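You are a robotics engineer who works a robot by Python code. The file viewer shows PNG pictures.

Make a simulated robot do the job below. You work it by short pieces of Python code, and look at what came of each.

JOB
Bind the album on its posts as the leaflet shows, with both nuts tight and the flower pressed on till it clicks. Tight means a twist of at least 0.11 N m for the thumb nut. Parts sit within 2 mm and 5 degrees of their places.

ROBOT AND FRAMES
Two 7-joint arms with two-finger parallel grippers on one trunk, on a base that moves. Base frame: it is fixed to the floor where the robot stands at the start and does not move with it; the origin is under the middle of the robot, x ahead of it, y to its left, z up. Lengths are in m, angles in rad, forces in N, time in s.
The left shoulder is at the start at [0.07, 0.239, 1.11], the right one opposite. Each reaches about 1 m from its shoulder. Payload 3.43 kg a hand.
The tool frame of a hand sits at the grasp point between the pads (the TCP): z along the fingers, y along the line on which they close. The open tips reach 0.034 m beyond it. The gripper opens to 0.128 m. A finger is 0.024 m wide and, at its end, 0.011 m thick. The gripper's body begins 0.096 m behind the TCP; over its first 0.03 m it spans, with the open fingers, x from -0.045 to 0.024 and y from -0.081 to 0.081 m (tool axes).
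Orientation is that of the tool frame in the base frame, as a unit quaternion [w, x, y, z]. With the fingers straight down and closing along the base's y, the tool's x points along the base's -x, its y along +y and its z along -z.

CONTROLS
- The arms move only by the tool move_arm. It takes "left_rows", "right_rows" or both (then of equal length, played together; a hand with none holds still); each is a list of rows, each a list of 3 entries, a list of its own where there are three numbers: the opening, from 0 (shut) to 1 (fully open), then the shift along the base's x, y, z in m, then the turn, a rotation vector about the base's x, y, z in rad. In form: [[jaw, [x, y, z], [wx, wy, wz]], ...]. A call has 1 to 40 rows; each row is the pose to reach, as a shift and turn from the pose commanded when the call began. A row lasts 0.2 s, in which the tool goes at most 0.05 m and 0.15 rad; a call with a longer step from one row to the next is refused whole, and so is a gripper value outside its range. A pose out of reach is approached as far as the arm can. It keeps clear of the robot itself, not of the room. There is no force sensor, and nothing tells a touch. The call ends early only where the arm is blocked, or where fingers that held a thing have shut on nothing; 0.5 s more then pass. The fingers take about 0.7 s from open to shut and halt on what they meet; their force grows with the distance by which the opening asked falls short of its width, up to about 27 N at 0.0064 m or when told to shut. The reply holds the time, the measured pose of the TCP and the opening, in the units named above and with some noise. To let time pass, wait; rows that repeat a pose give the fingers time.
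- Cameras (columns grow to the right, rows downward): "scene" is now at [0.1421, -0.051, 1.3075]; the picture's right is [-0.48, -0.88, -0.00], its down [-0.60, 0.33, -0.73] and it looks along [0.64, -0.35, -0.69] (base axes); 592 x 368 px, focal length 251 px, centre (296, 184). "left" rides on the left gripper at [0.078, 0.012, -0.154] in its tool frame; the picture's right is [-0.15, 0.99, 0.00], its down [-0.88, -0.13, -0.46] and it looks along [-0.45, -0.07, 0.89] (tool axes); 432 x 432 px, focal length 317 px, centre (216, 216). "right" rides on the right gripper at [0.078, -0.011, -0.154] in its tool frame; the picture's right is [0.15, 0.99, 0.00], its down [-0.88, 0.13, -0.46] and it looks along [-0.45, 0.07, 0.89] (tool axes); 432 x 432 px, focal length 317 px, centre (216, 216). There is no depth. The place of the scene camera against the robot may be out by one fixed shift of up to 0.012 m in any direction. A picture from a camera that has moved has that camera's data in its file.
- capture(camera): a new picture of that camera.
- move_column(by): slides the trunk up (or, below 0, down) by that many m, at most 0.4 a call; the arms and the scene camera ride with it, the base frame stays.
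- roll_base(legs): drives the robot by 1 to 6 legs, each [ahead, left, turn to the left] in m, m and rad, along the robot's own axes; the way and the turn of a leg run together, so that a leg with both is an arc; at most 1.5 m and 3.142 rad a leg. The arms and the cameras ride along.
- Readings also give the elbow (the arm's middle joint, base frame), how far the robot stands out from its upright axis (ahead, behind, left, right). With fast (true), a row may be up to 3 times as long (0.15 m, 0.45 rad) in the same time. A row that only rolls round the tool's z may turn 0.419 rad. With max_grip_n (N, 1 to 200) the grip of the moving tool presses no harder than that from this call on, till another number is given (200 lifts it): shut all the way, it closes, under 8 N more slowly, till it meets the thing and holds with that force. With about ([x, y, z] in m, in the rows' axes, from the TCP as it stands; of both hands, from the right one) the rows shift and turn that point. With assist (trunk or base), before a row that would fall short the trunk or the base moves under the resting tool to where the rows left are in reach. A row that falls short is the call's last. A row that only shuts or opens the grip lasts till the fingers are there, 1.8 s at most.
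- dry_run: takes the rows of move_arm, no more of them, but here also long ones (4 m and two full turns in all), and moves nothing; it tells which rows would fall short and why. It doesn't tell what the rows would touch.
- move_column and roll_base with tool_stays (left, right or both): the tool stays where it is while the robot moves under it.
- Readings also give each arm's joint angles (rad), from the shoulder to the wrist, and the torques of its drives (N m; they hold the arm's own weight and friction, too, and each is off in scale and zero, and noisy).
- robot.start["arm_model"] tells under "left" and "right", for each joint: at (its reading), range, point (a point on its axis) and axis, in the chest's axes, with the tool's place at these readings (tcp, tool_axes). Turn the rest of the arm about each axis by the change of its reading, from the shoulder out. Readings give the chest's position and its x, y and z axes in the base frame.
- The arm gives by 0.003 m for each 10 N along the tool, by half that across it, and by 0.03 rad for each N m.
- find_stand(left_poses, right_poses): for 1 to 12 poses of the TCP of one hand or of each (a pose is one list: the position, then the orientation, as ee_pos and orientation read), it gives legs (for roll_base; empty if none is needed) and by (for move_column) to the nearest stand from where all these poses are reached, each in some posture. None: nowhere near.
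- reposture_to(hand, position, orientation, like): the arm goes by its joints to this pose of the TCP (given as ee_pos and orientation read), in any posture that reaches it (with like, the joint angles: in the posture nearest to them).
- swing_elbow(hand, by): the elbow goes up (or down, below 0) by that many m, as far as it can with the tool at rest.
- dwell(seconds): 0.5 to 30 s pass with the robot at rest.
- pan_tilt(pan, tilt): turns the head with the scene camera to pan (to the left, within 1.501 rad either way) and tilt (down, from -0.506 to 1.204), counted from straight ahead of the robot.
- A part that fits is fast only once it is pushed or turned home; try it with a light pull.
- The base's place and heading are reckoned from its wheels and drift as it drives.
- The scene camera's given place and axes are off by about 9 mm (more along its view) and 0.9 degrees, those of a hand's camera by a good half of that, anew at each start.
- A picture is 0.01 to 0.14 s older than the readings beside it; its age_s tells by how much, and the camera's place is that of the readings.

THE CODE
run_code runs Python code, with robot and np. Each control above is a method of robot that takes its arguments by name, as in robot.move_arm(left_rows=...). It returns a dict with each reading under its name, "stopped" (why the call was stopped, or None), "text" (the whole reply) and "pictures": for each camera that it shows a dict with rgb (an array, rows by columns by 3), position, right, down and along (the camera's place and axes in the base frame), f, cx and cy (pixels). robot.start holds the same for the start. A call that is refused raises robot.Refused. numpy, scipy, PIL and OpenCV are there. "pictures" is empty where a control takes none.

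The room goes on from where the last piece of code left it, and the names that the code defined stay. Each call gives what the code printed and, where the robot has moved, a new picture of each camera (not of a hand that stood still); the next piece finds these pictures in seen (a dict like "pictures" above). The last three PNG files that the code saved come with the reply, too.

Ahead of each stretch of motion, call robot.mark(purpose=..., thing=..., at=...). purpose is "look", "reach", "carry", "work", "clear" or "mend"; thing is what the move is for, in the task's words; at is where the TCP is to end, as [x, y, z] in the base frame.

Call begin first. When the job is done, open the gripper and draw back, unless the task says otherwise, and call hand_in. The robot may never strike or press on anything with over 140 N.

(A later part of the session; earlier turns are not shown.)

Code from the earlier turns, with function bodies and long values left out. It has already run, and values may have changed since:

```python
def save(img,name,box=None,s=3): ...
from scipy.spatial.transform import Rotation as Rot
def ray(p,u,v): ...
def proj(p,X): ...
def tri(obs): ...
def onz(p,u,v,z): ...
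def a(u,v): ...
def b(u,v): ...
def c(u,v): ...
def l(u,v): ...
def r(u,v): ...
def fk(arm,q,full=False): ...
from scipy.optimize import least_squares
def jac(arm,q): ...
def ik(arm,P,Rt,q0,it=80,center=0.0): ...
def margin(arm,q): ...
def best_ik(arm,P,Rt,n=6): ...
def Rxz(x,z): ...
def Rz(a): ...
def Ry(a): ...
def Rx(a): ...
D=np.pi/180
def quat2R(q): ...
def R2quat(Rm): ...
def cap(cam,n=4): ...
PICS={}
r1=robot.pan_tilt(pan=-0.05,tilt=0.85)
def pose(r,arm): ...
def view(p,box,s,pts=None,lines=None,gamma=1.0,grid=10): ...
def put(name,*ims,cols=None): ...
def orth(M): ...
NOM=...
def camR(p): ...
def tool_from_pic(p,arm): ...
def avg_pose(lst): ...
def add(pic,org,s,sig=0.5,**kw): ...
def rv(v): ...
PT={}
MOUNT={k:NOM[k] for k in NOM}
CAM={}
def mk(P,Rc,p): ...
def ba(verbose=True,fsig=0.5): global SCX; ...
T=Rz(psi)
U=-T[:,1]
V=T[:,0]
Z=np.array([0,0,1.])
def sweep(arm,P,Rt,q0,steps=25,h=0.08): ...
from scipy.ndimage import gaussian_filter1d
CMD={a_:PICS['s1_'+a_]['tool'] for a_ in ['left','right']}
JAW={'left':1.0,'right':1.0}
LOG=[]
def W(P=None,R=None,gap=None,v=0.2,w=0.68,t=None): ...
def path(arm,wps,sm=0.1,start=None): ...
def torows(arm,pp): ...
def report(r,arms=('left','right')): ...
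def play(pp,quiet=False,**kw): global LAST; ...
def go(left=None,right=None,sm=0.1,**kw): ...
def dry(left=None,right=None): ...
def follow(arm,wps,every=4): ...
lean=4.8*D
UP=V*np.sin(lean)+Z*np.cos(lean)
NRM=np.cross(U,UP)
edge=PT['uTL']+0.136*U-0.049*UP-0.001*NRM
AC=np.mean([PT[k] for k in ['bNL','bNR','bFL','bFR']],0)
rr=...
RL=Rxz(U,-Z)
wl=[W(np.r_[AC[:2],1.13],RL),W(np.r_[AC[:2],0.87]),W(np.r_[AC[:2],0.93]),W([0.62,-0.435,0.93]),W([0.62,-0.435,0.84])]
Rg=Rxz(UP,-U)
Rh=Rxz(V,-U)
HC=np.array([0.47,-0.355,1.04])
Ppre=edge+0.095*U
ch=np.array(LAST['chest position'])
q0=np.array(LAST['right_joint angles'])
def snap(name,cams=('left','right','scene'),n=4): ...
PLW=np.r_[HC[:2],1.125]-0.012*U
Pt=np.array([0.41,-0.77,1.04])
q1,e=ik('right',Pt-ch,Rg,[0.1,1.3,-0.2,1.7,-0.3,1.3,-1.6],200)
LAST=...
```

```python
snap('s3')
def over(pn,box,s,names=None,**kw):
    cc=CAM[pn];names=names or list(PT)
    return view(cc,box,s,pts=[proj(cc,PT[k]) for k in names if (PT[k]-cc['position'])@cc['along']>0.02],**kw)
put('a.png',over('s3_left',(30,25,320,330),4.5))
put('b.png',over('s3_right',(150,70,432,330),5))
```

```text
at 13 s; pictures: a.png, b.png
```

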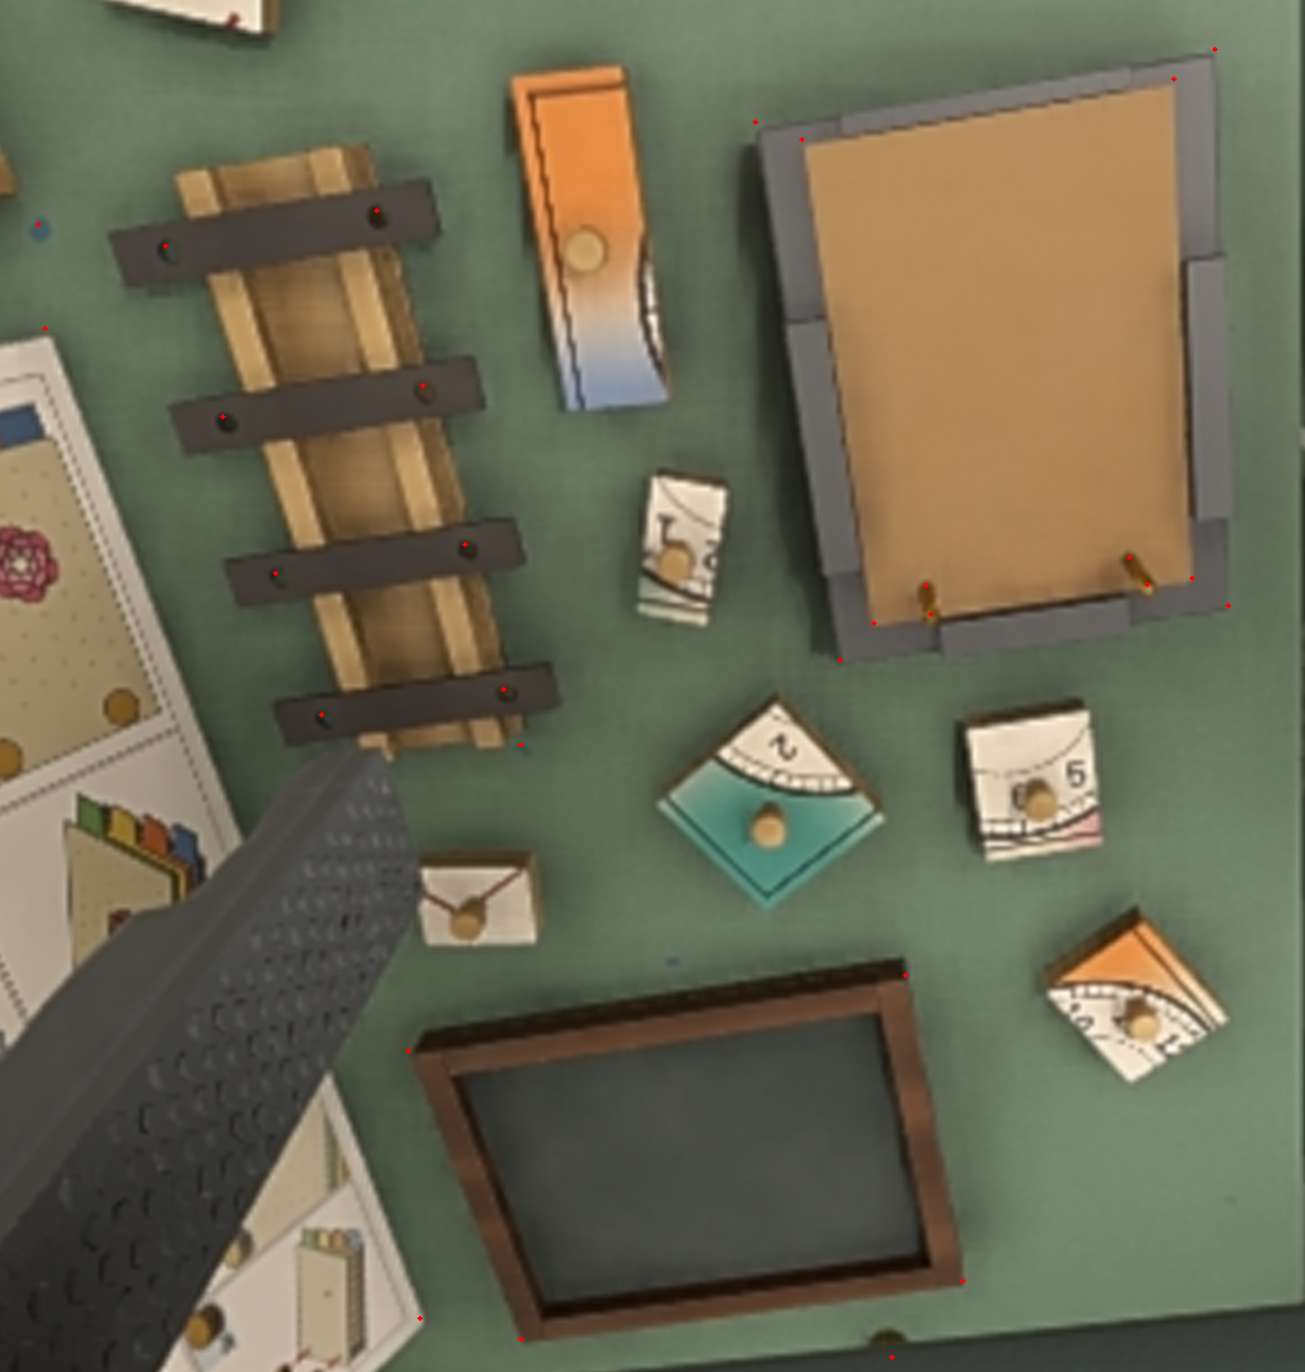

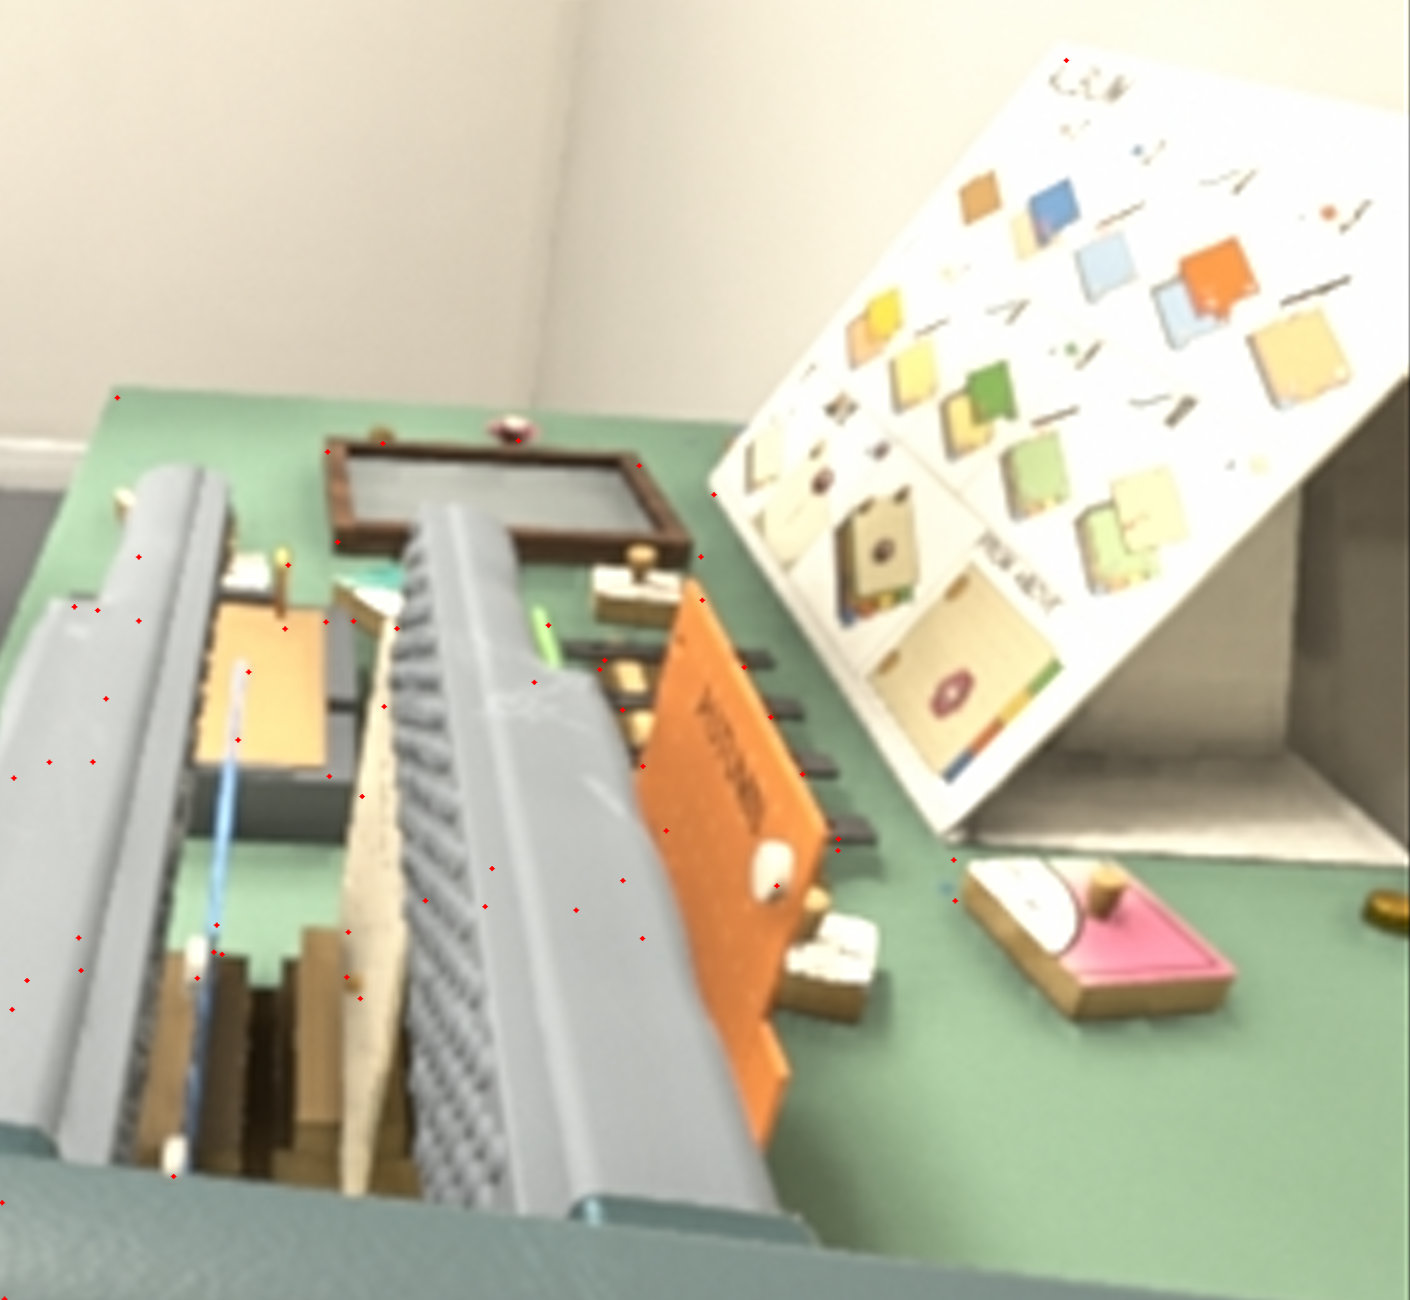

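```python
add('s3_left',(30,25),4.5,0.4,bFR=(804,146),bNR=(1174,85),bNL=(1193,580),bFL=(874,626),cFR=(759,130),cNR=(1214,56),cNL=(1229,608),cFL=(841,662),pNb=(1131,563),pNt=(1147,588),pFb=(927,590),pFt=(931,617),
 s4F=(168,252),s4N=(377,217),s3F=(226,422),s3N=(425,391),s2F=(279,578),s2N=(467,549),s1F=(325,718),s1N=(506,693),kB2=(40,230),kT=(523,749),lBR=(49,337),lBL=(424,1323),fNR=(906,976),fFR=(413,1052),fFL=(524,1343),fNL=(963,1282))
add('s3_right',(150,70),5,0.6,tNL=(112,386),lBL=(706,483),lBR=(940,838),nut1=(381,432),flower=(512,424),fNL=(323,438),fFL=(634,452),fNR=(333,531),fFR=(692,541),bFL=(323,607),bFR=(324,767),pFt=(283,551),pFb=(281,617),oTL=(691,579),oTR=(826,832),uTL=(239,659),kB2=(946,889),oPT=(769,870),stud=(345,984))
PICS['s3_left']['tool']=avg_pose([PICS['s3_left']['tool'],PICS['s2_left']['tool']])
sd=ba()
for k in ['bNL','bNR','bFL','bFR','pNt','pFt','tNR','flower','nut1']: print(k,PT[k],T.T@PT[k])
for k in 'yuwgo': 
    d=PT[k+'TL']-PT[k+'BL'];print(k,np.arctan2(d@V,d[2])/D,np.linalg.norm(d),T.T@PT[k+'TL'],T.T@PT[k+'BL'],T.T@PT[k+('TR' if k!='g' else 'Tab')])
edge=PT['uTL']+0.136*U-0.049*UP-0.001*NRM;print(edge)
wps=[W(edge+0.084*U,Rg),W(edge+0.006*U),W(edge+0.006*U+0.14*UP),W(HC+0.074*U,Rh)]
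dry(right=wps);follow('right',wps)
```

```text
cost 82.1647433112233 648
L [-0.0012 -0.0002  0.0049  0.0056 -0.003  -0.0071] [0.0004 0.0005 0.0009 0.0017 0.0019 0.0016]
R [-0.0015  0.0019  0.0033 -0.0174  0.0001 -0.0013] [0.0005 0.0004 0.0008 0.002  0.0018 0.0017]
S [-0.0018 -0.0031 -0.0052 -0.0015 -0.0026  0.0134] base [0.0011 0.0006 0.0025] [ 0.0014  0.0037  0.0023 -0.001 ]
s0_left rms 0.34 [ 0.0001 -0.     -0.0001 -0.0005  0.0003  0.0001] []
s0_right rms 0.28 [ 0.     -0.0001  0.     -0.0008  0.001  -0.0004] [('pNb', array([-0.2, -1.3]))]
s0_scene rms 0.31 [-0.0002  0.0002 -0.     -0.0009  0.      0.0006] []
s1_left rms 0.17 [-0.0005  0.0002 -0.     -0.0002  0.0003  0.0008] []
s1_right rms 0.34 [-0.0002  0.0006 -0.0003  0.0005 -0.0001  0.    ] [('tNR', array([0.3, 1.2]))]
s1_scene rms 0.24 [ 0.0002 -0.0001  0.0001  0.0012  0.0004 -0.001 ] []
s3_left rms 0.15 [-0.0001 -0.0005  0.0008 -0.0001  0.0003 -0.0006] []
s3_right rms 0.36 [ 0.0009 -0.0002 -0.0003 -0.0019 -0.0001 -0.0004] [('stud', array([ 1.3, -0.2]))]
bNL [ 0.3778 -0.2676  0.8328] [ 0.4054 -0.2236  0.8328]
bNR [ 0.3624 -0.4057  0.8328] [ 0.4056 -0.3625  0.8328]
bFL [ 0.4782 -0.2786  0.8328] [ 0.5064 -0.2233  0.8328]
bFR [ 0.4635 -0.4173  0.8328] [ 0.5074 -0.3627  0.8328]
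pNt [ 0.3957 -0.2789  0.8626] [ 0.4244 -0.2328  0.8626]
pFt [ 0.4592 -0.2863  0.8626] [ 0.4884 -0.2331  0.8626]
tNR [ 0.29   -0.6672  0.799 ] [ 0.3629 -0.6305  0.799 ]
flower [0.6465 0.0775 0.8097] [0.6337 0.1495 0.8097]
nut1 [0.5547 0.0577 0.809 ] [0.5448 0.1195 0.809 ]
y 5.003705974564552 0.09737963729655554 [ 0.4378 -0.4544  0.9057] [ 0.4293 -0.4546  0.8087] [ 0.4375 -0.5903  0.9057]
u 4.245455261428133 0.09849322549958095 [ 0.4787 -0.4544  0.9171] [ 0.4714 -0.4553  0.8188] [ 0.4792 -0.5909  0.9155]
w 3.980619004948037 0.10483249090976213 [ 0.5208 -0.4523  0.932 ] [ 0.5135 -0.4531  0.8275] [ 0.5211 -0.5919  0.9323]
g 4.62125702751105 0.09728077528463477 [ 0.5633 -0.4554  0.937 ] [ 0.5555 -0.4538  0.8401] [ 0.5631 -0.6081  0.9366]
o 4.340223907182669 0.09705873578165813 [ 0.6044 -0.4544  0.949 ] [ 0.5971 -0.4539  0.8522] [ 0.6045 -0.5898  0.949 ]
[ 0.4065 -0.6399  0.8681]
23 rows: every row is in reach
0 [ 0.409 -0.768  1.033] [-0.52  1.3   0.57  1.73 -0.23  1.44 -1.41] 0.0 0.56 [ 0.05 -0.98  1.01]
4 [ 0.399 -0.728  0.888] [-0.4   1.21  0.16  1.73 -0.33  1.37 -1.69] 0.0 0.63 [ 0.04 -0.96  0.97]
8 [ 0.411 -0.646  0.928] [-0.31  1.23  0.09  1.96 -0.35  1.12 -1.58] 0.0 0.55 [ 0.06 -0.96  0.97]
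12 [ 0.425 -0.608  1.013] [-0.16  1.43 -0.01  2.1  -0.15  0.94 -1.32] 0.0 0.42 [ 0.09 -0.98  1.05]
16 [ 0.441 -0.528  1.025] [ 0.41  1.31 -0.51  2.21 -0.33  0.72 -0.56] 0.0 0.3 [ 0.15 -0.97  1.01]
20 [ 0.458 -0.449  1.037] [ 0.8   1.18 -0.88  2.28 -0.5   0.49  0.17] 0.0 0.24 [ 0.22 -0.94  1.  ]
22 [ 0.462 -0.429  1.04 ] [ 0.9   1.14 -0.98  2.28 -0.54  0.43  0.34] 0.0 0.23 [ 0.24 -0.94  1.  ]
at 13 s; pictures: scene
```

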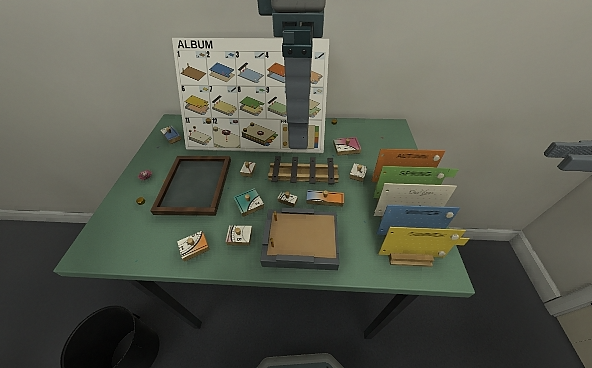

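```python
lean=4.5*D;UP=V*np.sin(lean)+Z*np.cos(lean);NRM=np.cross(U,UP);Rg=Rxz(UP,-U)
SLOT=dict(yellow=0,blue=1,cover=2,green=3,orange=4)
def page_edge(name):
    i=SLOT[name];TL=T@np.array([0.4371+0.042*i,-0.4545,0.906+0.0105*i])
    e=TL+0.136*U-0.049*UP-0.001*NRM
    if name=='cover': e=e+0.002*U+0.003*UP-0.0005*NRM
    return e
e=page_edge('blue');print(e)
robot.mark(purpose='reach',thing='blue page',at=(e+0.006*U).tolist())
go(right=[W(e+0.085*U+0.005*UP,Rg),W(e+0.05*U,v=0.12)])
snap('s4',('right','scene'))
def rect(c,a,b): return np.array([c+a+b,c+a-b,c-a-b,c-a+b,c+a+b])
def rackview(pn,name,fn='a.png'):
    cc=CAM[pn];e=page_edge(name);P,Rt=cc['tool']
    ln=[proj(cc,rect(e-0.068*U,0.068*U,0.049*UP))]
    pts=[proj(cc,P+Rt@[x,0,z]) for x in(-.012,.012) for z in(.034,0.0,-0.04)]
    put(fn,view(cc,(100,0,330,330),3.5),view(cc,(100,0,330,330),3.5,lines=ln,pts=pts))
rackview('s4_right','blue')
```

```text
[ 0.4071 -0.6401  0.8676]
t 14.8 stopped None chest z 1.1089
right pos [ 0.4014 -0.6903  0.8664] err mm [-0.1 -0.5 -1.2] rot mrad [2.8 2.5 1. ] gap 0.0219 
   q [-0.363, 1.155, 0.106, 1.803, -0.396, 1.285, -1.67] tau [6.1, 19.51, 9.71, 3.37, 0.92, 0.1, 0.08] elbow [0.0433, -0.9504, 0.9394]
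at 15 s; pictures: scene, right, a.png
```

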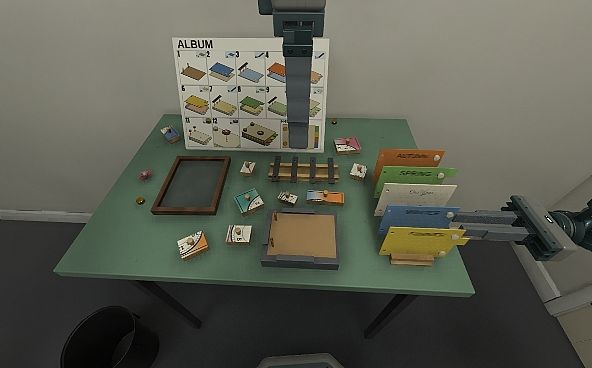

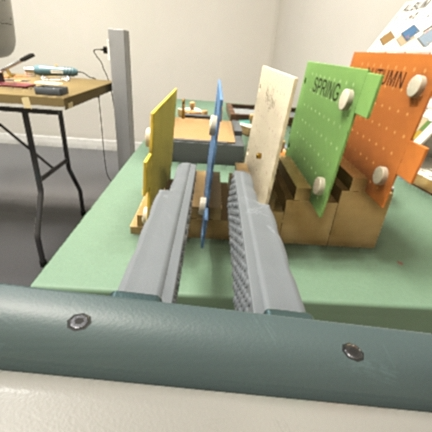

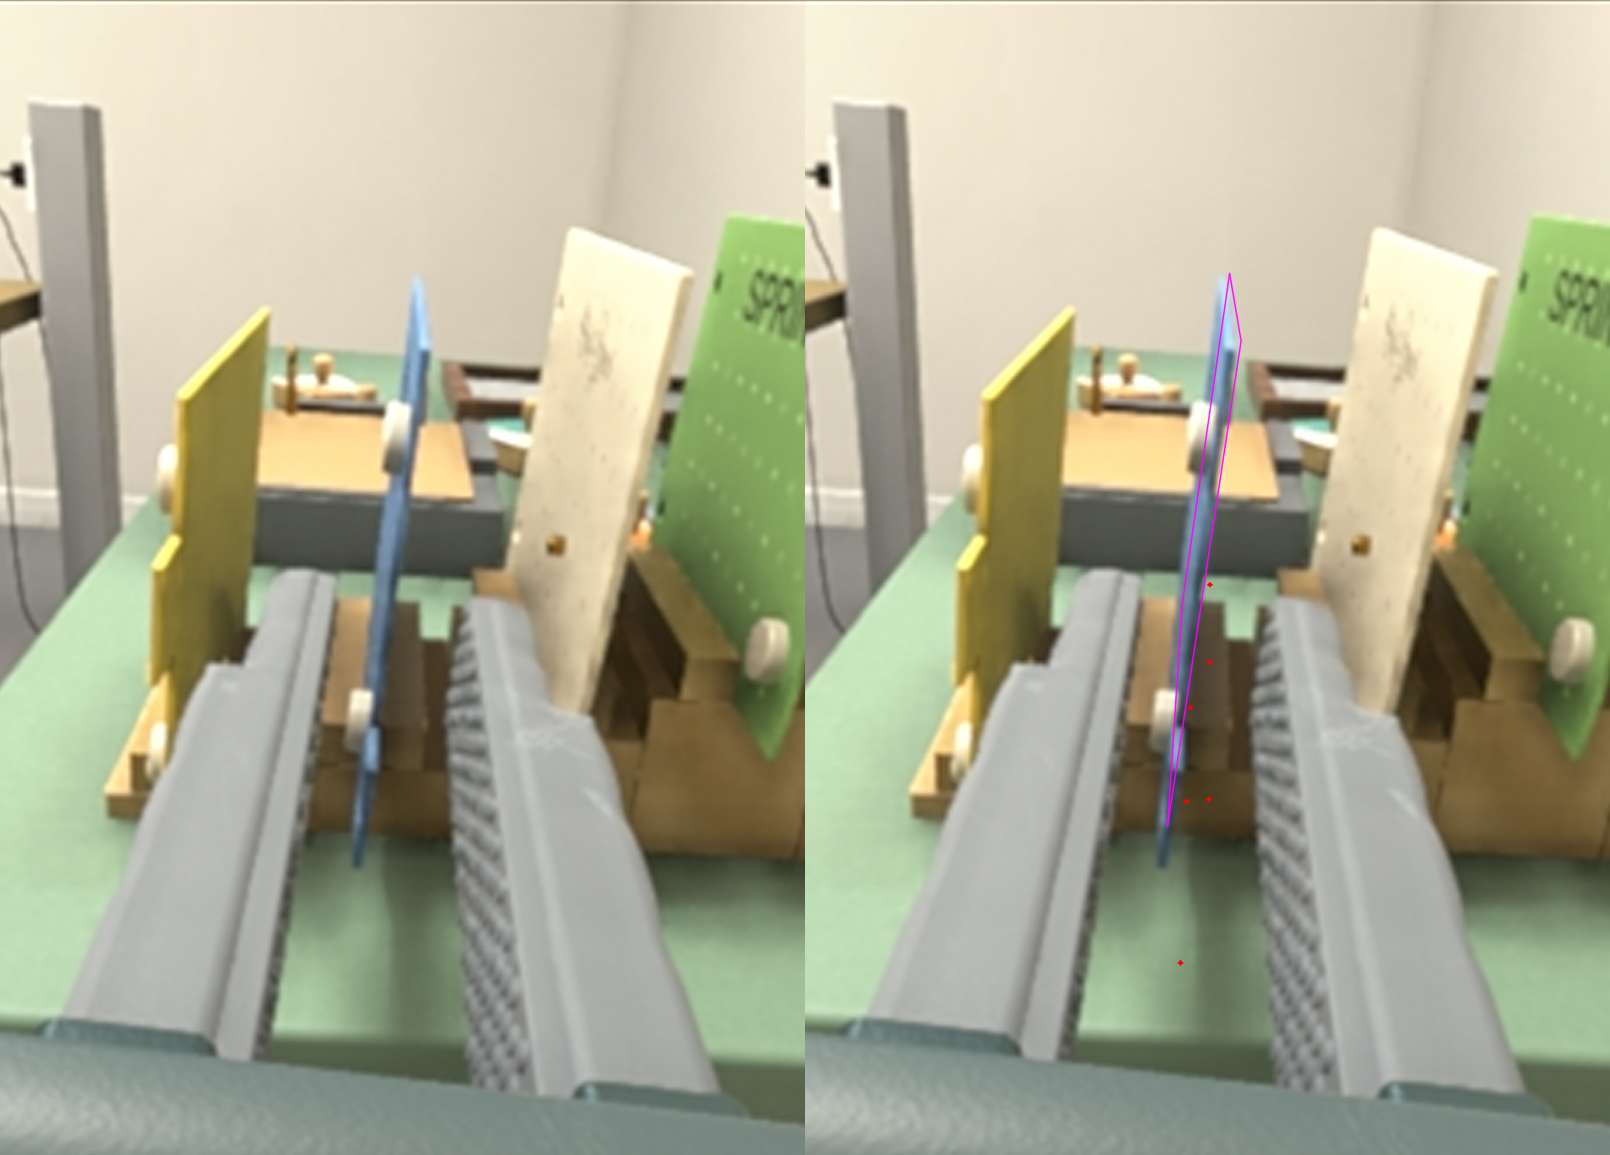

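```python
add('s4_right',(100,0),3.5,0.5,uTL=(414,279),uTR=(419,347),wTL=(569,229),wTR=(682,272),gTL=(727,216),yTL=(264,308),yTR=(178,400),stud=(552,544),pNt=(291,349),pNb=(291,411),bFR=(474,498),bFL=(459,425),gHT=(718,280),wHT=(560,302),uPT=(388,435),uPB=(351,718),yPT=(162,477))
sd=ba()
for k in 'yuwgo': 
    d=PT[k+'TL']-PT[k+'BL'];print(k,np.arctan2(d@V,d[2])/D,np.linalg.norm(d),T.T@PT[k+'TL'],T.T@PT[k+'BL'],T.T@PT[k+('TR' if k!='g' else 'Tab')])
print(T.T@(PT['uPT']-PT['uPB']))
def toolof(pn):
    cc=CAM[pn];arm=cc['cam'];Rt=camR(cc)@MOUNT[arm][1].T;return cc['position']-Rt@MOUNT[arm][0],Rt
P,Rt=toolof('s4_right');print(P-CMD['right'][0],Rot.from_matrix(Rt@CMD['right'][1].T).as_rotvec())
for k in ['uTL','uTR','uPT','uPB','uBL']: print(k,Rt.T@(PT[k]-P))
put('a.png',view(CAM['s4_right'],(230,40,432,260),6))
```

```text
cost 99.78540110063831 688
L [-0.0011 -0.0002  0.0053  0.0052 -0.0028 -0.0067] [0.0004 0.0004 0.0008 0.0017 0.0018 0.0015]
R [-0.0014  0.0021  0.0036 -0.0176 -0.0007 -0.0008] [0.0004 0.0004 0.0007 0.0017 0.0016 0.0017]
S [-0.0023 -0.0028 -0.0051 -0.0012 -0.0024  0.0138] base [0.0007 0.0009 0.0026] [ 0.0011  0.0035  0.0022 -0.0007]
s0_left rms 0.35 [ 0.0001  0.     -0.0001 -0.0005  0.0002  0.0002] []
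s0_right rms 0.3 [-0.0001 -0.0001 -0.0001 -0.0009  0.0008 -0.0003] [('pNb', array([-0.2, -1.3]))]
s0_scene rms 0.31 [-0.0001  0.0002  0.     -0.001   0.      0.0006] []
s1_left rms 0.21 [-0.0009  0.0003 -0.0001 -0.0002  0.0002  0.0006] []
s1_right rms 0.37 [-0.0005  0.0006 -0.0003  0.0005  0.0002  0.0002] []
s1_scene rms 0.25 [ 0.0002 -0.0001  0.0001  0.0012  0.0004 -0.001 ] []
s3_left rms 0.15 [-0.0002 -0.0005  0.0008 -0.0002  0.0003 -0.0006] []
s3_right rms 0.37 [ 0.0007 -0.0004 -0.0008 -0.002  -0.0003 -0.001 ] [('stud', array([ 1.5, -0.3]))]
s4_right rms 0.39 [ 0.0008 -0.0001  0.0008  0.0001  0.0007  0.0003] []
y 4.709060478346487 0.0976454393008158 [ 0.437  -0.4542  0.9053] [ 0.429  -0.4545  0.808 ] [ 0.437  -0.5903  0.9047]
u 4.242279973506742 0.09803896431134738 [ 0.4784 -0.4542  0.9159] [ 0.4711 -0.4551  0.8182] [ 0.4782 -0.5899  0.916 ]
w 3.8494639871498153 0.10458010487241867 [ 0.5203 -0.4522  0.9311] [ 0.5132 -0.4529  0.8268] [ 0.5204 -0.5921  0.9309]
g 4.066913545002062 0.09796801085810385 [ 0.5622 -0.455   0.9371] [ 0.5553 -0.4537  0.8394] [ 0.5629 -0.6081  0.936 ]
o 4.371409495379063 0.09706750651820878 [ 0.6042 -0.4544  0.9484] [ 0.5968 -0.4538  0.8516] [ 0.6043 -0.5898  0.9484]
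[ 0.0044 -0.      0.0597]
[ 0.001   0.0006 -0.0008] [0.0033 0.0046 0.0004]
uTL [ 0.0486 -0.0028  0.1857]
uTR [ 0.0491 -0.003   0.05  ]
uPT [ 0.0308 -0.0063  0.0629]
uPB [-0.0291 -0.0057  0.0627]
uBL [-0.0494 -0.0019  0.1845]
at 15 s; pictures: a.png
```

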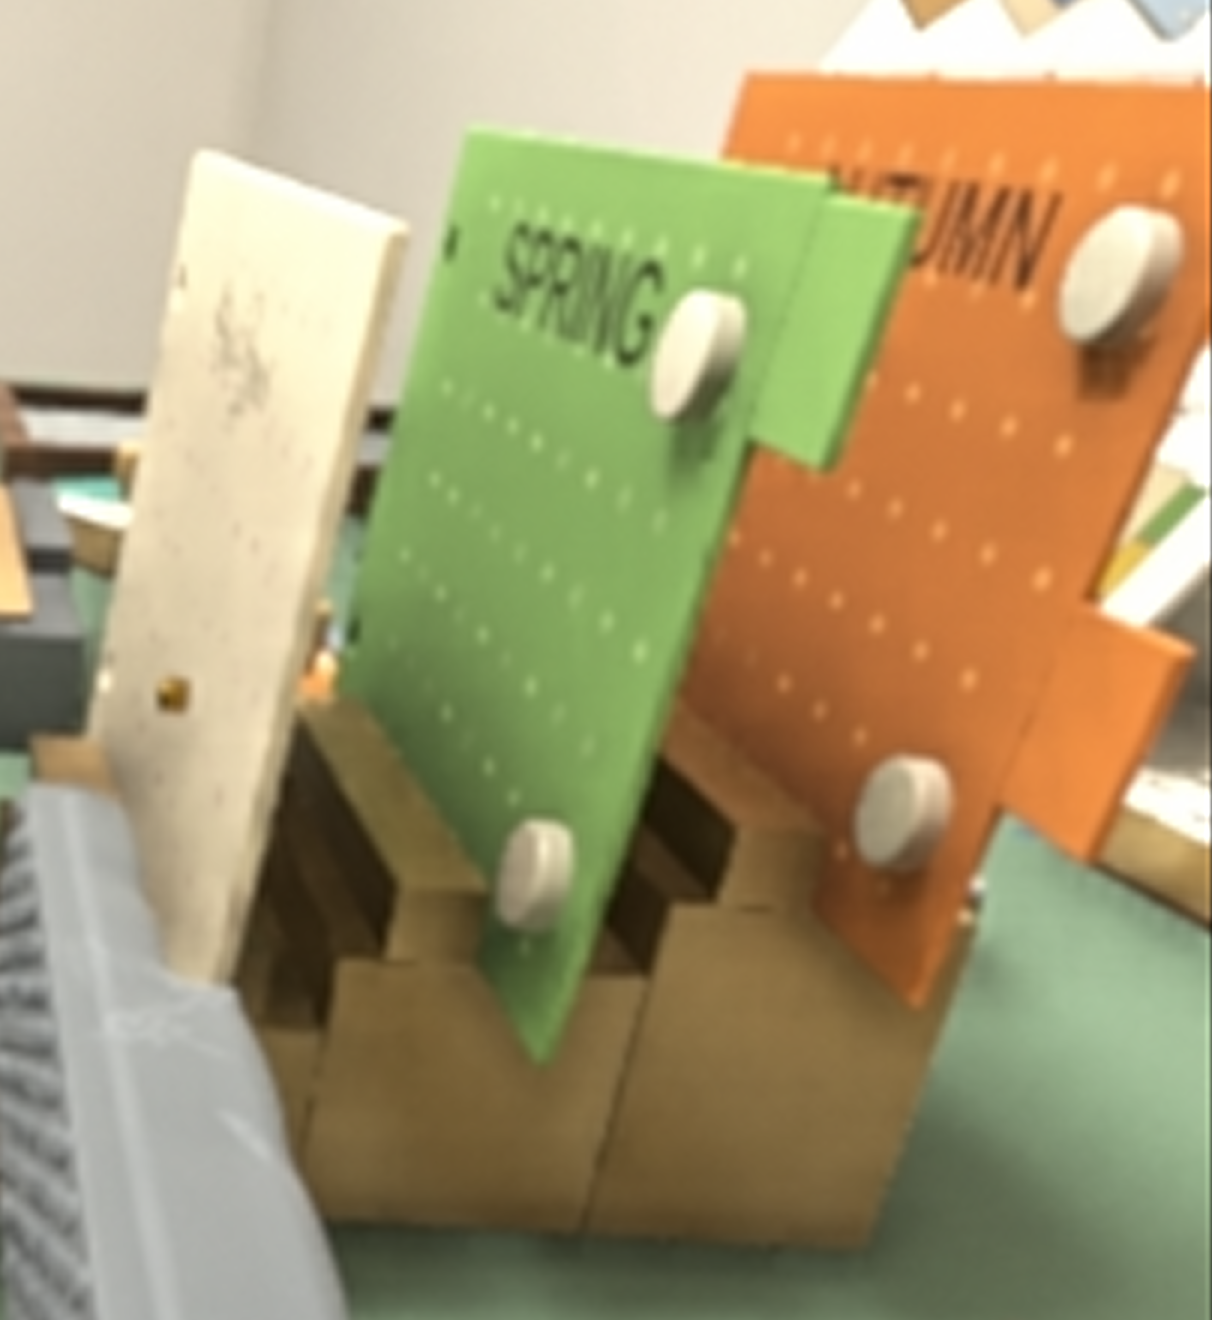

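```python
lean=4.1*D;UP=V*np.sin(lean)+Z*np.cos(lean);NRM=np.cross(U,UP);Rg=Rxz(UP,-U)
def page_edge(name):
    i=SLOT[name];TL=T@np.array([0.4354+0.042*i,-0.4543,0.9058+0.0106*i])
    e=TL+0.136*U-0.049*UP-0.001*NRM
    if name=='cover': e=e+0.002*U+0.002*UP-0.0003*NRM
    return e
e=page_edge('blue');print(e)
go(right=[W(e+0.006*U,Rg,v=0.1)])
def grip(arm,gap,**kw):
    return play({arm:[(CMD[arm][0],CMD[arm][1],gap/0.128)]},**kw)
grip('right',0.0)
snap('s5',('right',))
put('a.png',view(CAM['s5_right'],(100,0,330,330),3.5))
```

```text
[ 0.4058 -0.6398  0.8675]
t 16.2 stopped None chest z 1.1089
right pos [ 0.4044 -0.6455  0.8672] err mm [-0.7  0.3 -0.3] rot mrad [3.1 1.4 1. ] gap 0.0219 
   q [-0.311, 1.14, 0.031, 1.902, -0.431, 1.168, -1.646] tau [5.99, 18.95, 9.87, 3.35, 0.91, 0.06, 0.18] elbow [0.0508, -0.9458, 0.9304]
t 16.8 stopped None chest z 1.1089
right pos [ 0.4057 -0.6465  0.8676] err mm [ 0.6 -0.7  0.1] rot mrad [5.2 3.3 0.9] gap 0.0011 
   q [-0.307, 1.138, 0.03, 1.902, -0.433, 1.169, -1.646] tau [6.57, 19.0, 8.79, 3.44, 0.94, 0.58, 0.12] elbow [0.0499, -0.9457, 0.9289]
at 17 s; pictures: scene, right, a.png
```

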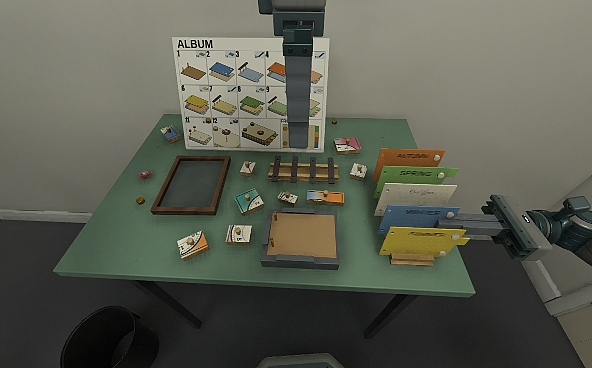

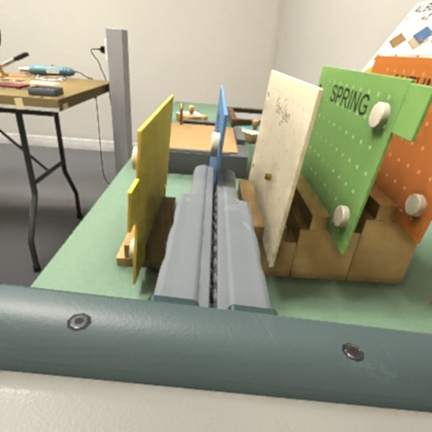

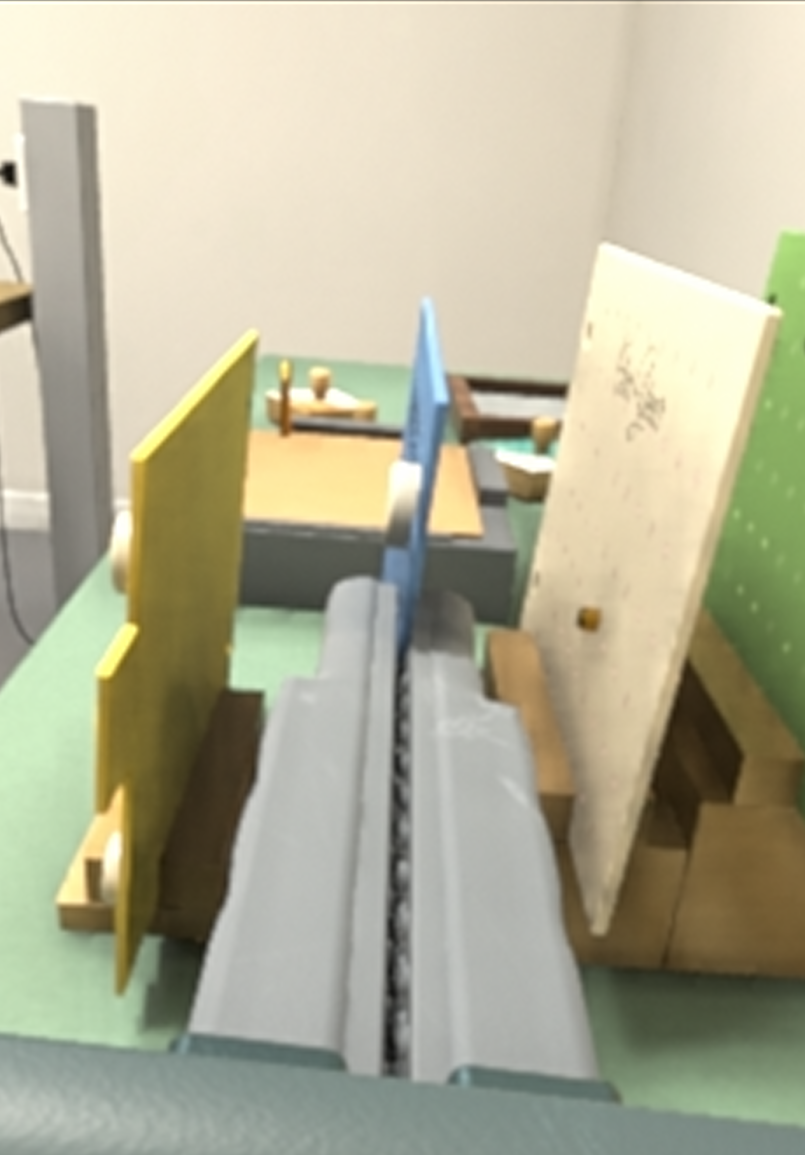

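```python
HC=np.r_[PLW[:2],1.055]+0.025*U
PH=HC+0.074*U
def carry_wps():
    P=CMD['right'][0];top=P+UP*(1.04-P[2])/UP[2]
    return [W(P+0.025*UP,v=0.08),W(top,v=0.2),W(PH+0.035*U,Rh),W(PH,v=0.12)]
robot.mark(purpose='carry',thing='blue page',at=PH.tolist())
go(right=carry_wps())
snap('s6')
put('a.png',view(CAM['s6_left'],(60,0,380,320),4,lines=[proj(CAM['s6_left'],rect(HC+0.001*Z,0.068*U,0.049*V))]))
```

```text
t 21.2 stopped None chest z 1.1085
right pos [ 0.4606 -0.4404  1.056 ] err mm [0.3 1.1 1. ] rot mrad [ 2.7 -3.   1.9] gap 0.0011 
   q [-0.887, 2.121, 0.499, 2.302, 0.934, 0.656, -1.084] tau [15.96, 9.43, 8.7, -0.87, 0.33, 0.88, 0.1] elbow [0.2766, -0.9133, 1.2372]
at 21 s; pictures: scene, right, a.png
```

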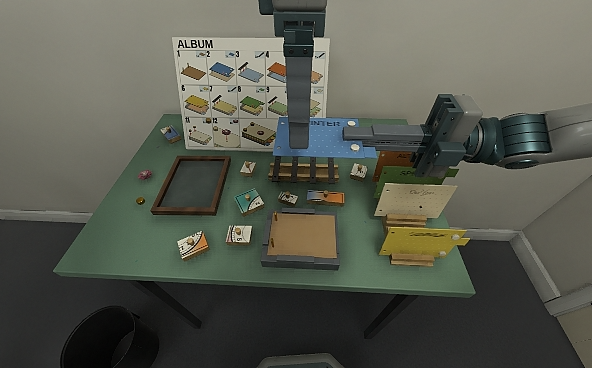

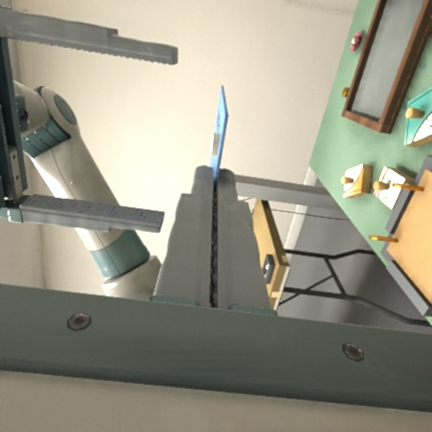

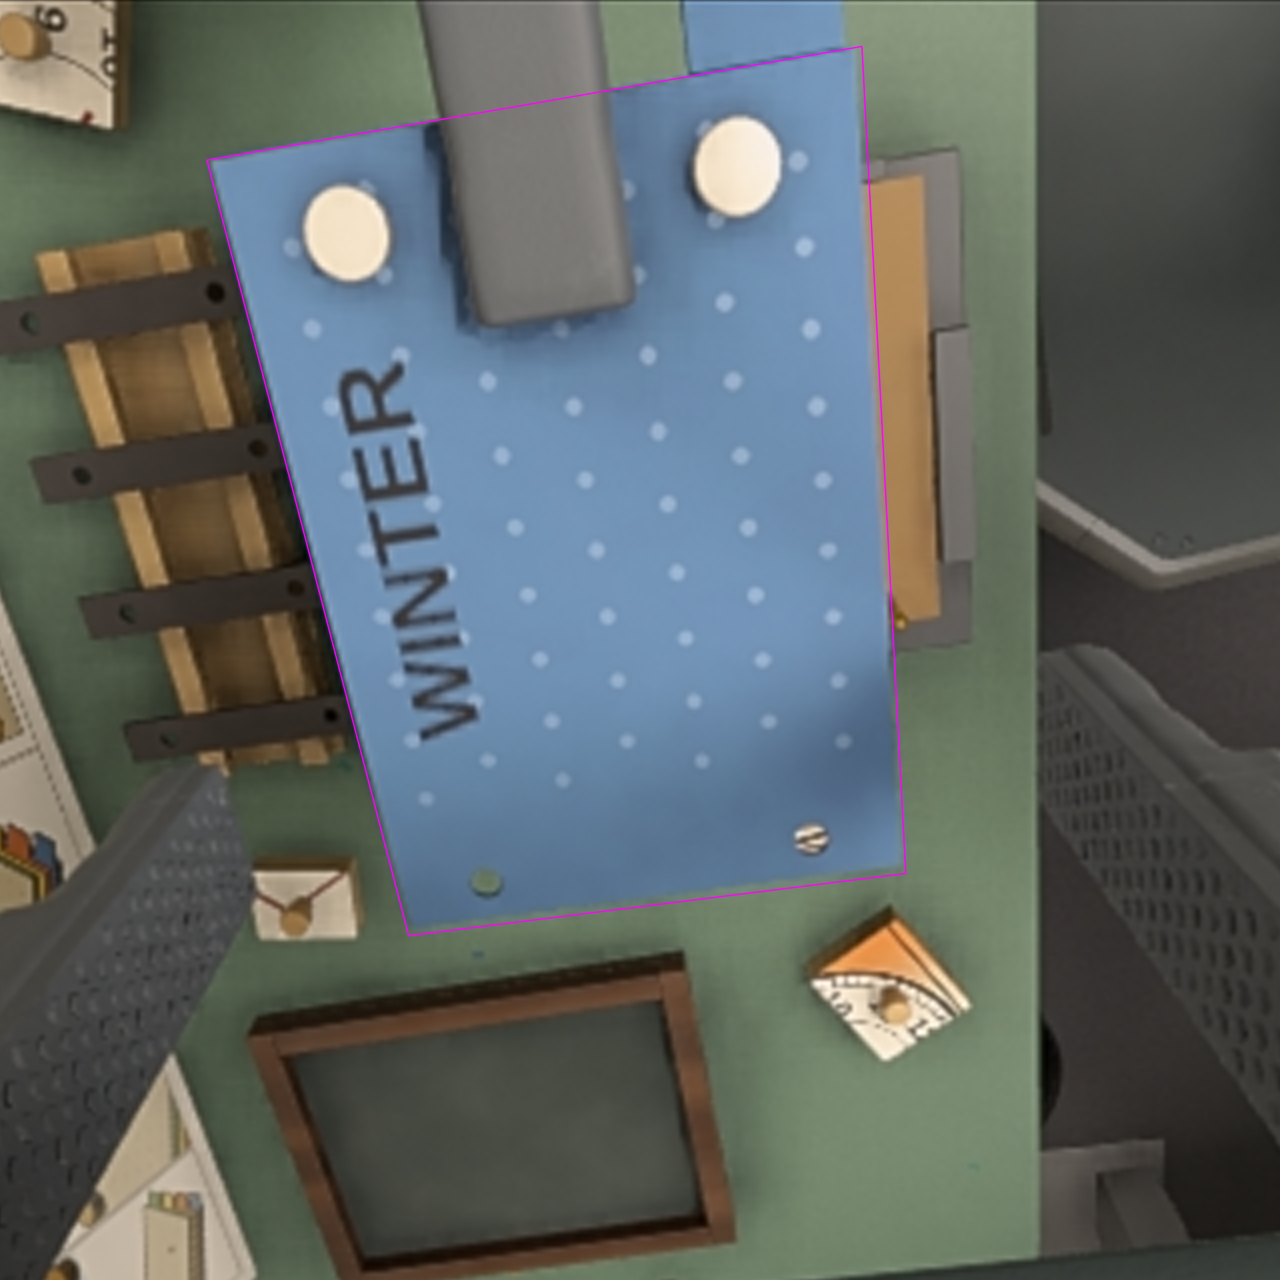

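```python
from scipy.ndimage import map_coordinates, spline_filter
def samp(cc,uv):
    if 'spl' not in cc: cc['spl']=[spline_filter(cc['f32'][...,k].astype(float)) for k in range(3)]
    uv=np.asarray(uv);return np.stack([map_coordinates(cc['spl'][k],[uv[...,1]-.5,uv[...,0]-.5],order=3,prefilter=False,mode='mirror') for k in range(3)],-1)
def edgepts(cc,A,B,srch=3.0,thr=4.0,step=2.0):
    a_,b_=proj(cc,A),proj(cc,B);Ln=np.linalg.norm(b_-a_);t=(b_-a_)/Ln;nn=np.array([-t[1],t[0]])
    c0=a_+np.linspace(0,Ln,max(3,int(Ln/step)))[:,None]*t
    H,Wd=cc['f32'].shape[:2];c0=c0[(c0[:,0]>3)&(c0[:,1]>3)&(c0[:,0]<Wd-3)&(c0[:,1]<H-3)]
    if not len(c0): return np.zeros((0,2))
    s=np.arange(-srch-1,srch+1.001,0.1)
    pr=np.mean([samp(cc,c0[:,None]+s[None,:,None]*nn+k*t) for k in(-.7,0,.7)],0)
    g=np.linalg.norm(gaussian_filter1d(pr,5,axis=1,order=1,mode='nearest'),axis=2)*10
    g[:,:10]=0;g[:,-10:]=0;out=[]
    for i in range(len(c0)):
        k=g[i].argmax()
        if g[i,k]<thr or k<=10 or k>=len(s)-11: continue
        dk=.5*(g[i,k-1]-g[i,k+1])/(g[i,k-1]-2*g[i,k]+g[i,k+1]);out.append(c0[i]+(s[k]+.1*dk)*nn)
    return np.array(out).reshape(-1,2)
def linedist(cc,A,B,pts):
    a_,b_=proj(cc,A),proj(cc,B);t=(b_-a_)/np.linalg.norm(b_-a_);return (pts-a_)@np.array([-t[1],t[0]])
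def fit_edges(cc,segf,x0,prior,srchs=(5,2.5,1.5),thr=4.0,extra=None):
    x=np.array(x0,float);x0=x.copy();prior=np.array(prior,float)
    for sr in srchs:
        E=[edgepts(cc,A,B,sr,thr) for A,B in segf(x)]
        def res(x):
            r=[linedist(cc,A,B,e)/0.3 for (A,B),e in zip(segf(x),E) if len(e)]
            if extra: r.append(extra(x))
            return np.concatenate(r+[np.tile((x-x0)/prior/5,25)])
        s=least_squares(res,x,loss='cauchy',f_scale=max(1,sr/1.5),x_scale=prior);x=s.x
    info=[(len(e),np.round(np.median(linedist(cc,A,B,e)),2),np.round(1.48*np.median(np.abs(linedist(cc,A,B,e))),2)) if len(e) else None for (A,B),e in zip(segf(x),E)]
    info=[tuple(float(t) for t in i) if i else i for i in info]
    return x,np.sqrt(np.diag(np.linalg.inv(s.jac.T@s.jac))),info,E
def toolcam(pn):
    p=PICS[pn];return mk(*MOUNT[p['cam']],p)
# page frame = left tool axes (x toward free edge, y toward near edge, z down); origin: centre of top face
def pagesegs(x,w,h,parts):
    Rm=rv(x[3:6]);f=lambda a,b:x[:3]+Rm@np.array([a*w/2,b*h/2,0])
    return [(f(*A),f(*B)) for A,B in parts]
parts=[((-1,-.97),(-1,.97)),((-.97,-1),(.97,-1)),((-.97,1),(.97,1)),((1,-.97),(1,-.36)),((1,.28),(1,.46))]
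tc=toolcam('s6_left')
x,sdv,info,E=fit_edges(tc,lambda x:pagesegs(x,0.136+x[6],0.098,parts),[0.025,0,0.069,0,0,0,0],[.005]*3+[.02]*3+[.002]);print(x,sdv,info)
def unwarp(cc,O,ax,ay,rx,ry,res=0.0001):
    a_=np.arange(rx[0],rx[1],res)+res/2;b_=np.arange(ry[0],ry[1],res)+res/2
    X=O+a_[None,:,None]*ax+b_[:,None,None]*ay
    return np.clip(samp(cc,proj(cc,X)),0,255).astype(np.uint8)
Rm=rv(x[3:6])
put('a.png',unwarp(tc,x[:3],Rm[:,1],-Rm[:,0],(-.055,.055),(.04,.075),0.00008))
put('b.png',view(tc,(60,0,380,320),4,pts=np.vstack(E)))
```

```text
[ 0.0263 -0.0017  0.0714 -0.0031  0.0034 -0.0054 -0.0001] [0.0001 0.     0.0001 0.0029 0.0024 0.0005 0.0001] [(60.0, 0.01, 0.16), (96.0, -0.01, 0.16), (99.0, -0.0, 0.14), (24.0, 0.05, 0.19), (7.0, -0.32, 0.48)]
at 21 s; pictures: a.png, b.png
```

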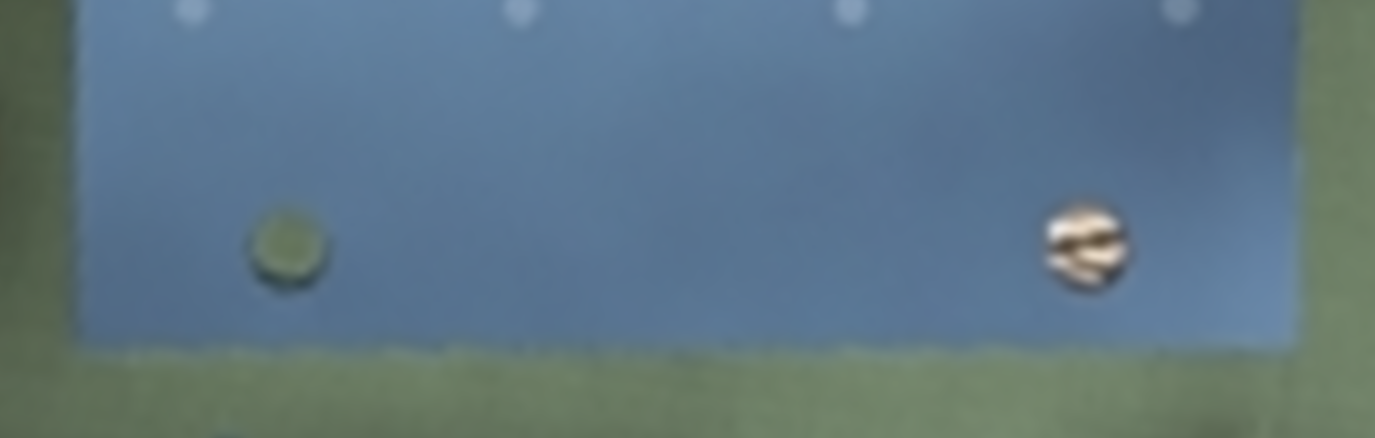

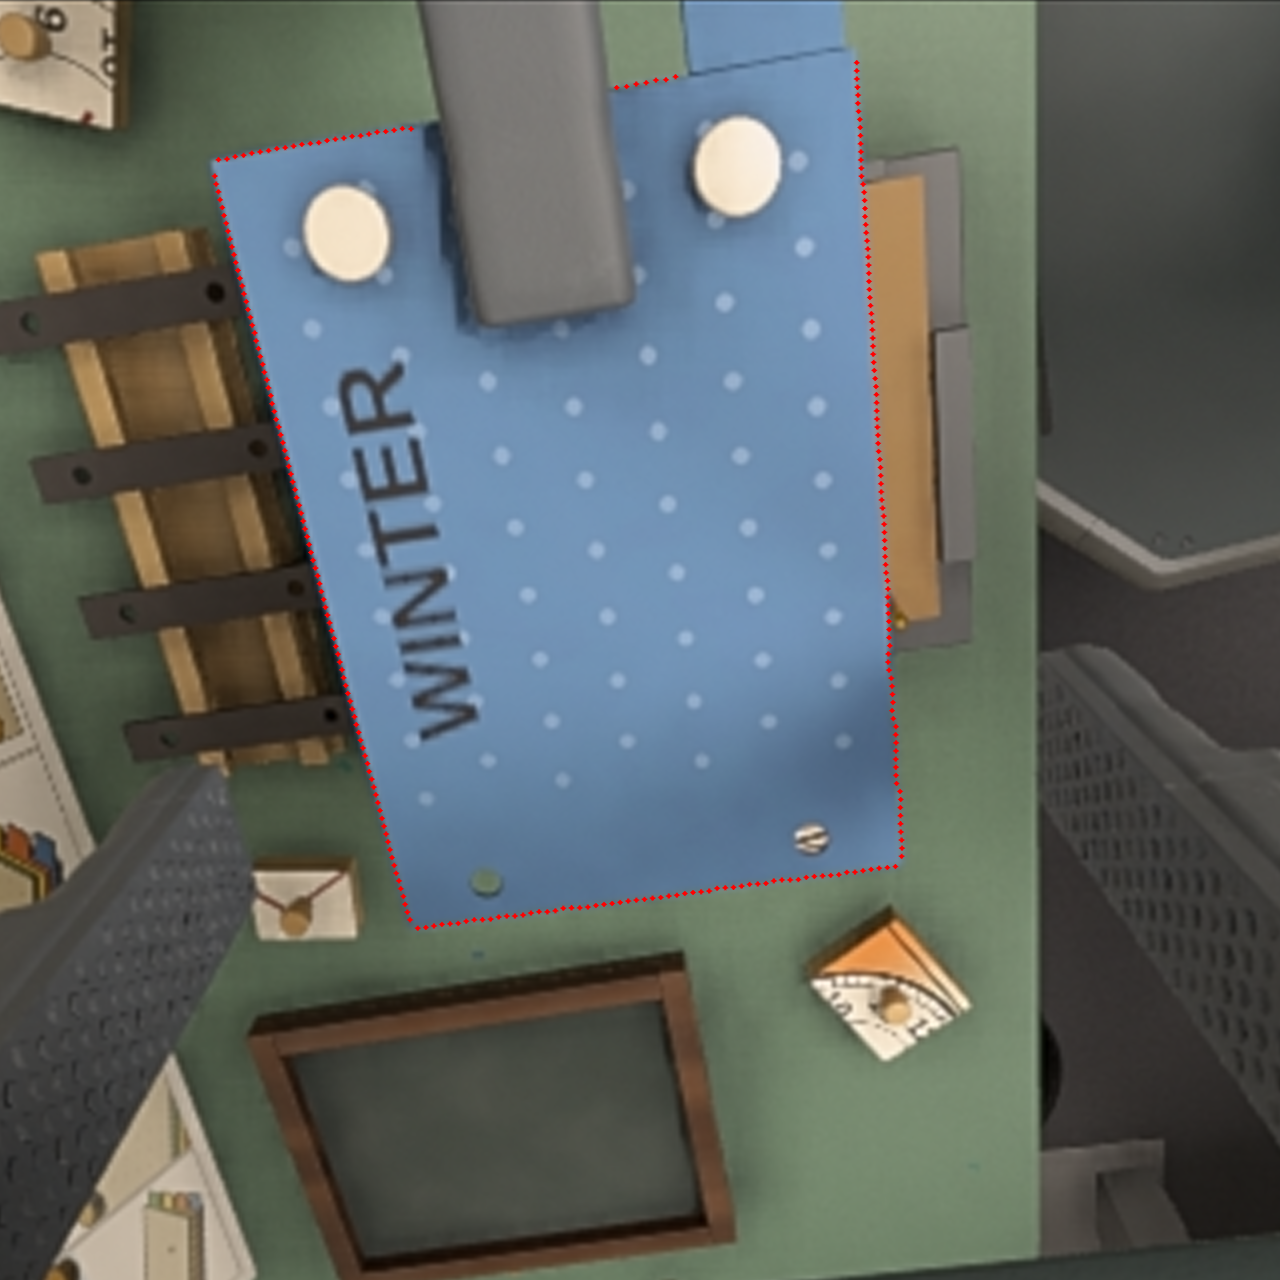

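```python
def handview(nm):
    cc=CAM[nm+'_right'];P,Rt=PICS[nm+'_left']['tool'];g=PICS[nm+'_left']['read']['left_finger_gap']/2
    ln=[proj(cc,P+np.array([[0.012,sg*g,0],[0.012,sg*g,.034],[-0.012,sg*g,.034],[-0.012,sg*g,0]])@Rt.T) for sg in(1,-1)]
    Pr,Rr=cc['tool']
    ln.append(proj(cc,rect(Pr+Rr@[0,0,.074],0.068*Rr[:,2],0.049*Rr[:,0])))
    return view(cc,(120,30,260,245),6,lines=ln)
put('a.png',handview('s6'))
print(PICS['s6_left']['tool'],PICS['s6_right']['tool'],CMD)
```

```text
(array([ 0.4698, -0.3422,  1.1249]), array([[-0.1139, -0.9935,  0.0044],
       [-0.9935,  0.114 ,  0.0042],
       [-0.0047, -0.0039, -1.    ]])) (array([ 0.4606, -0.4402,  1.055 ]), array([[ 0.9938,  0.002 ,  0.1112],
       [-0.1112,  0.0026,  0.9938],
       [ 0.0017, -1.    ,  0.0028]])) {'left': (array([ 0.4713, -0.3431,  1.125 ]), array([[-0.112 , -0.9937, -0.    ],
       [-0.9937,  0.112 ,  0.    ],
       [-0.    ,  0.    , -1.    ]])), 'right': (array([ 0.4603, -0.4415,  1.055 ]), array([[ 0.9937,  0.    ,  0.112 ],
       [-0.112 ,  0.    ,  0.9937],
       [ 0.    , -1.    ,  0.    ]]))}
at 21 s; pictures: a.png
```

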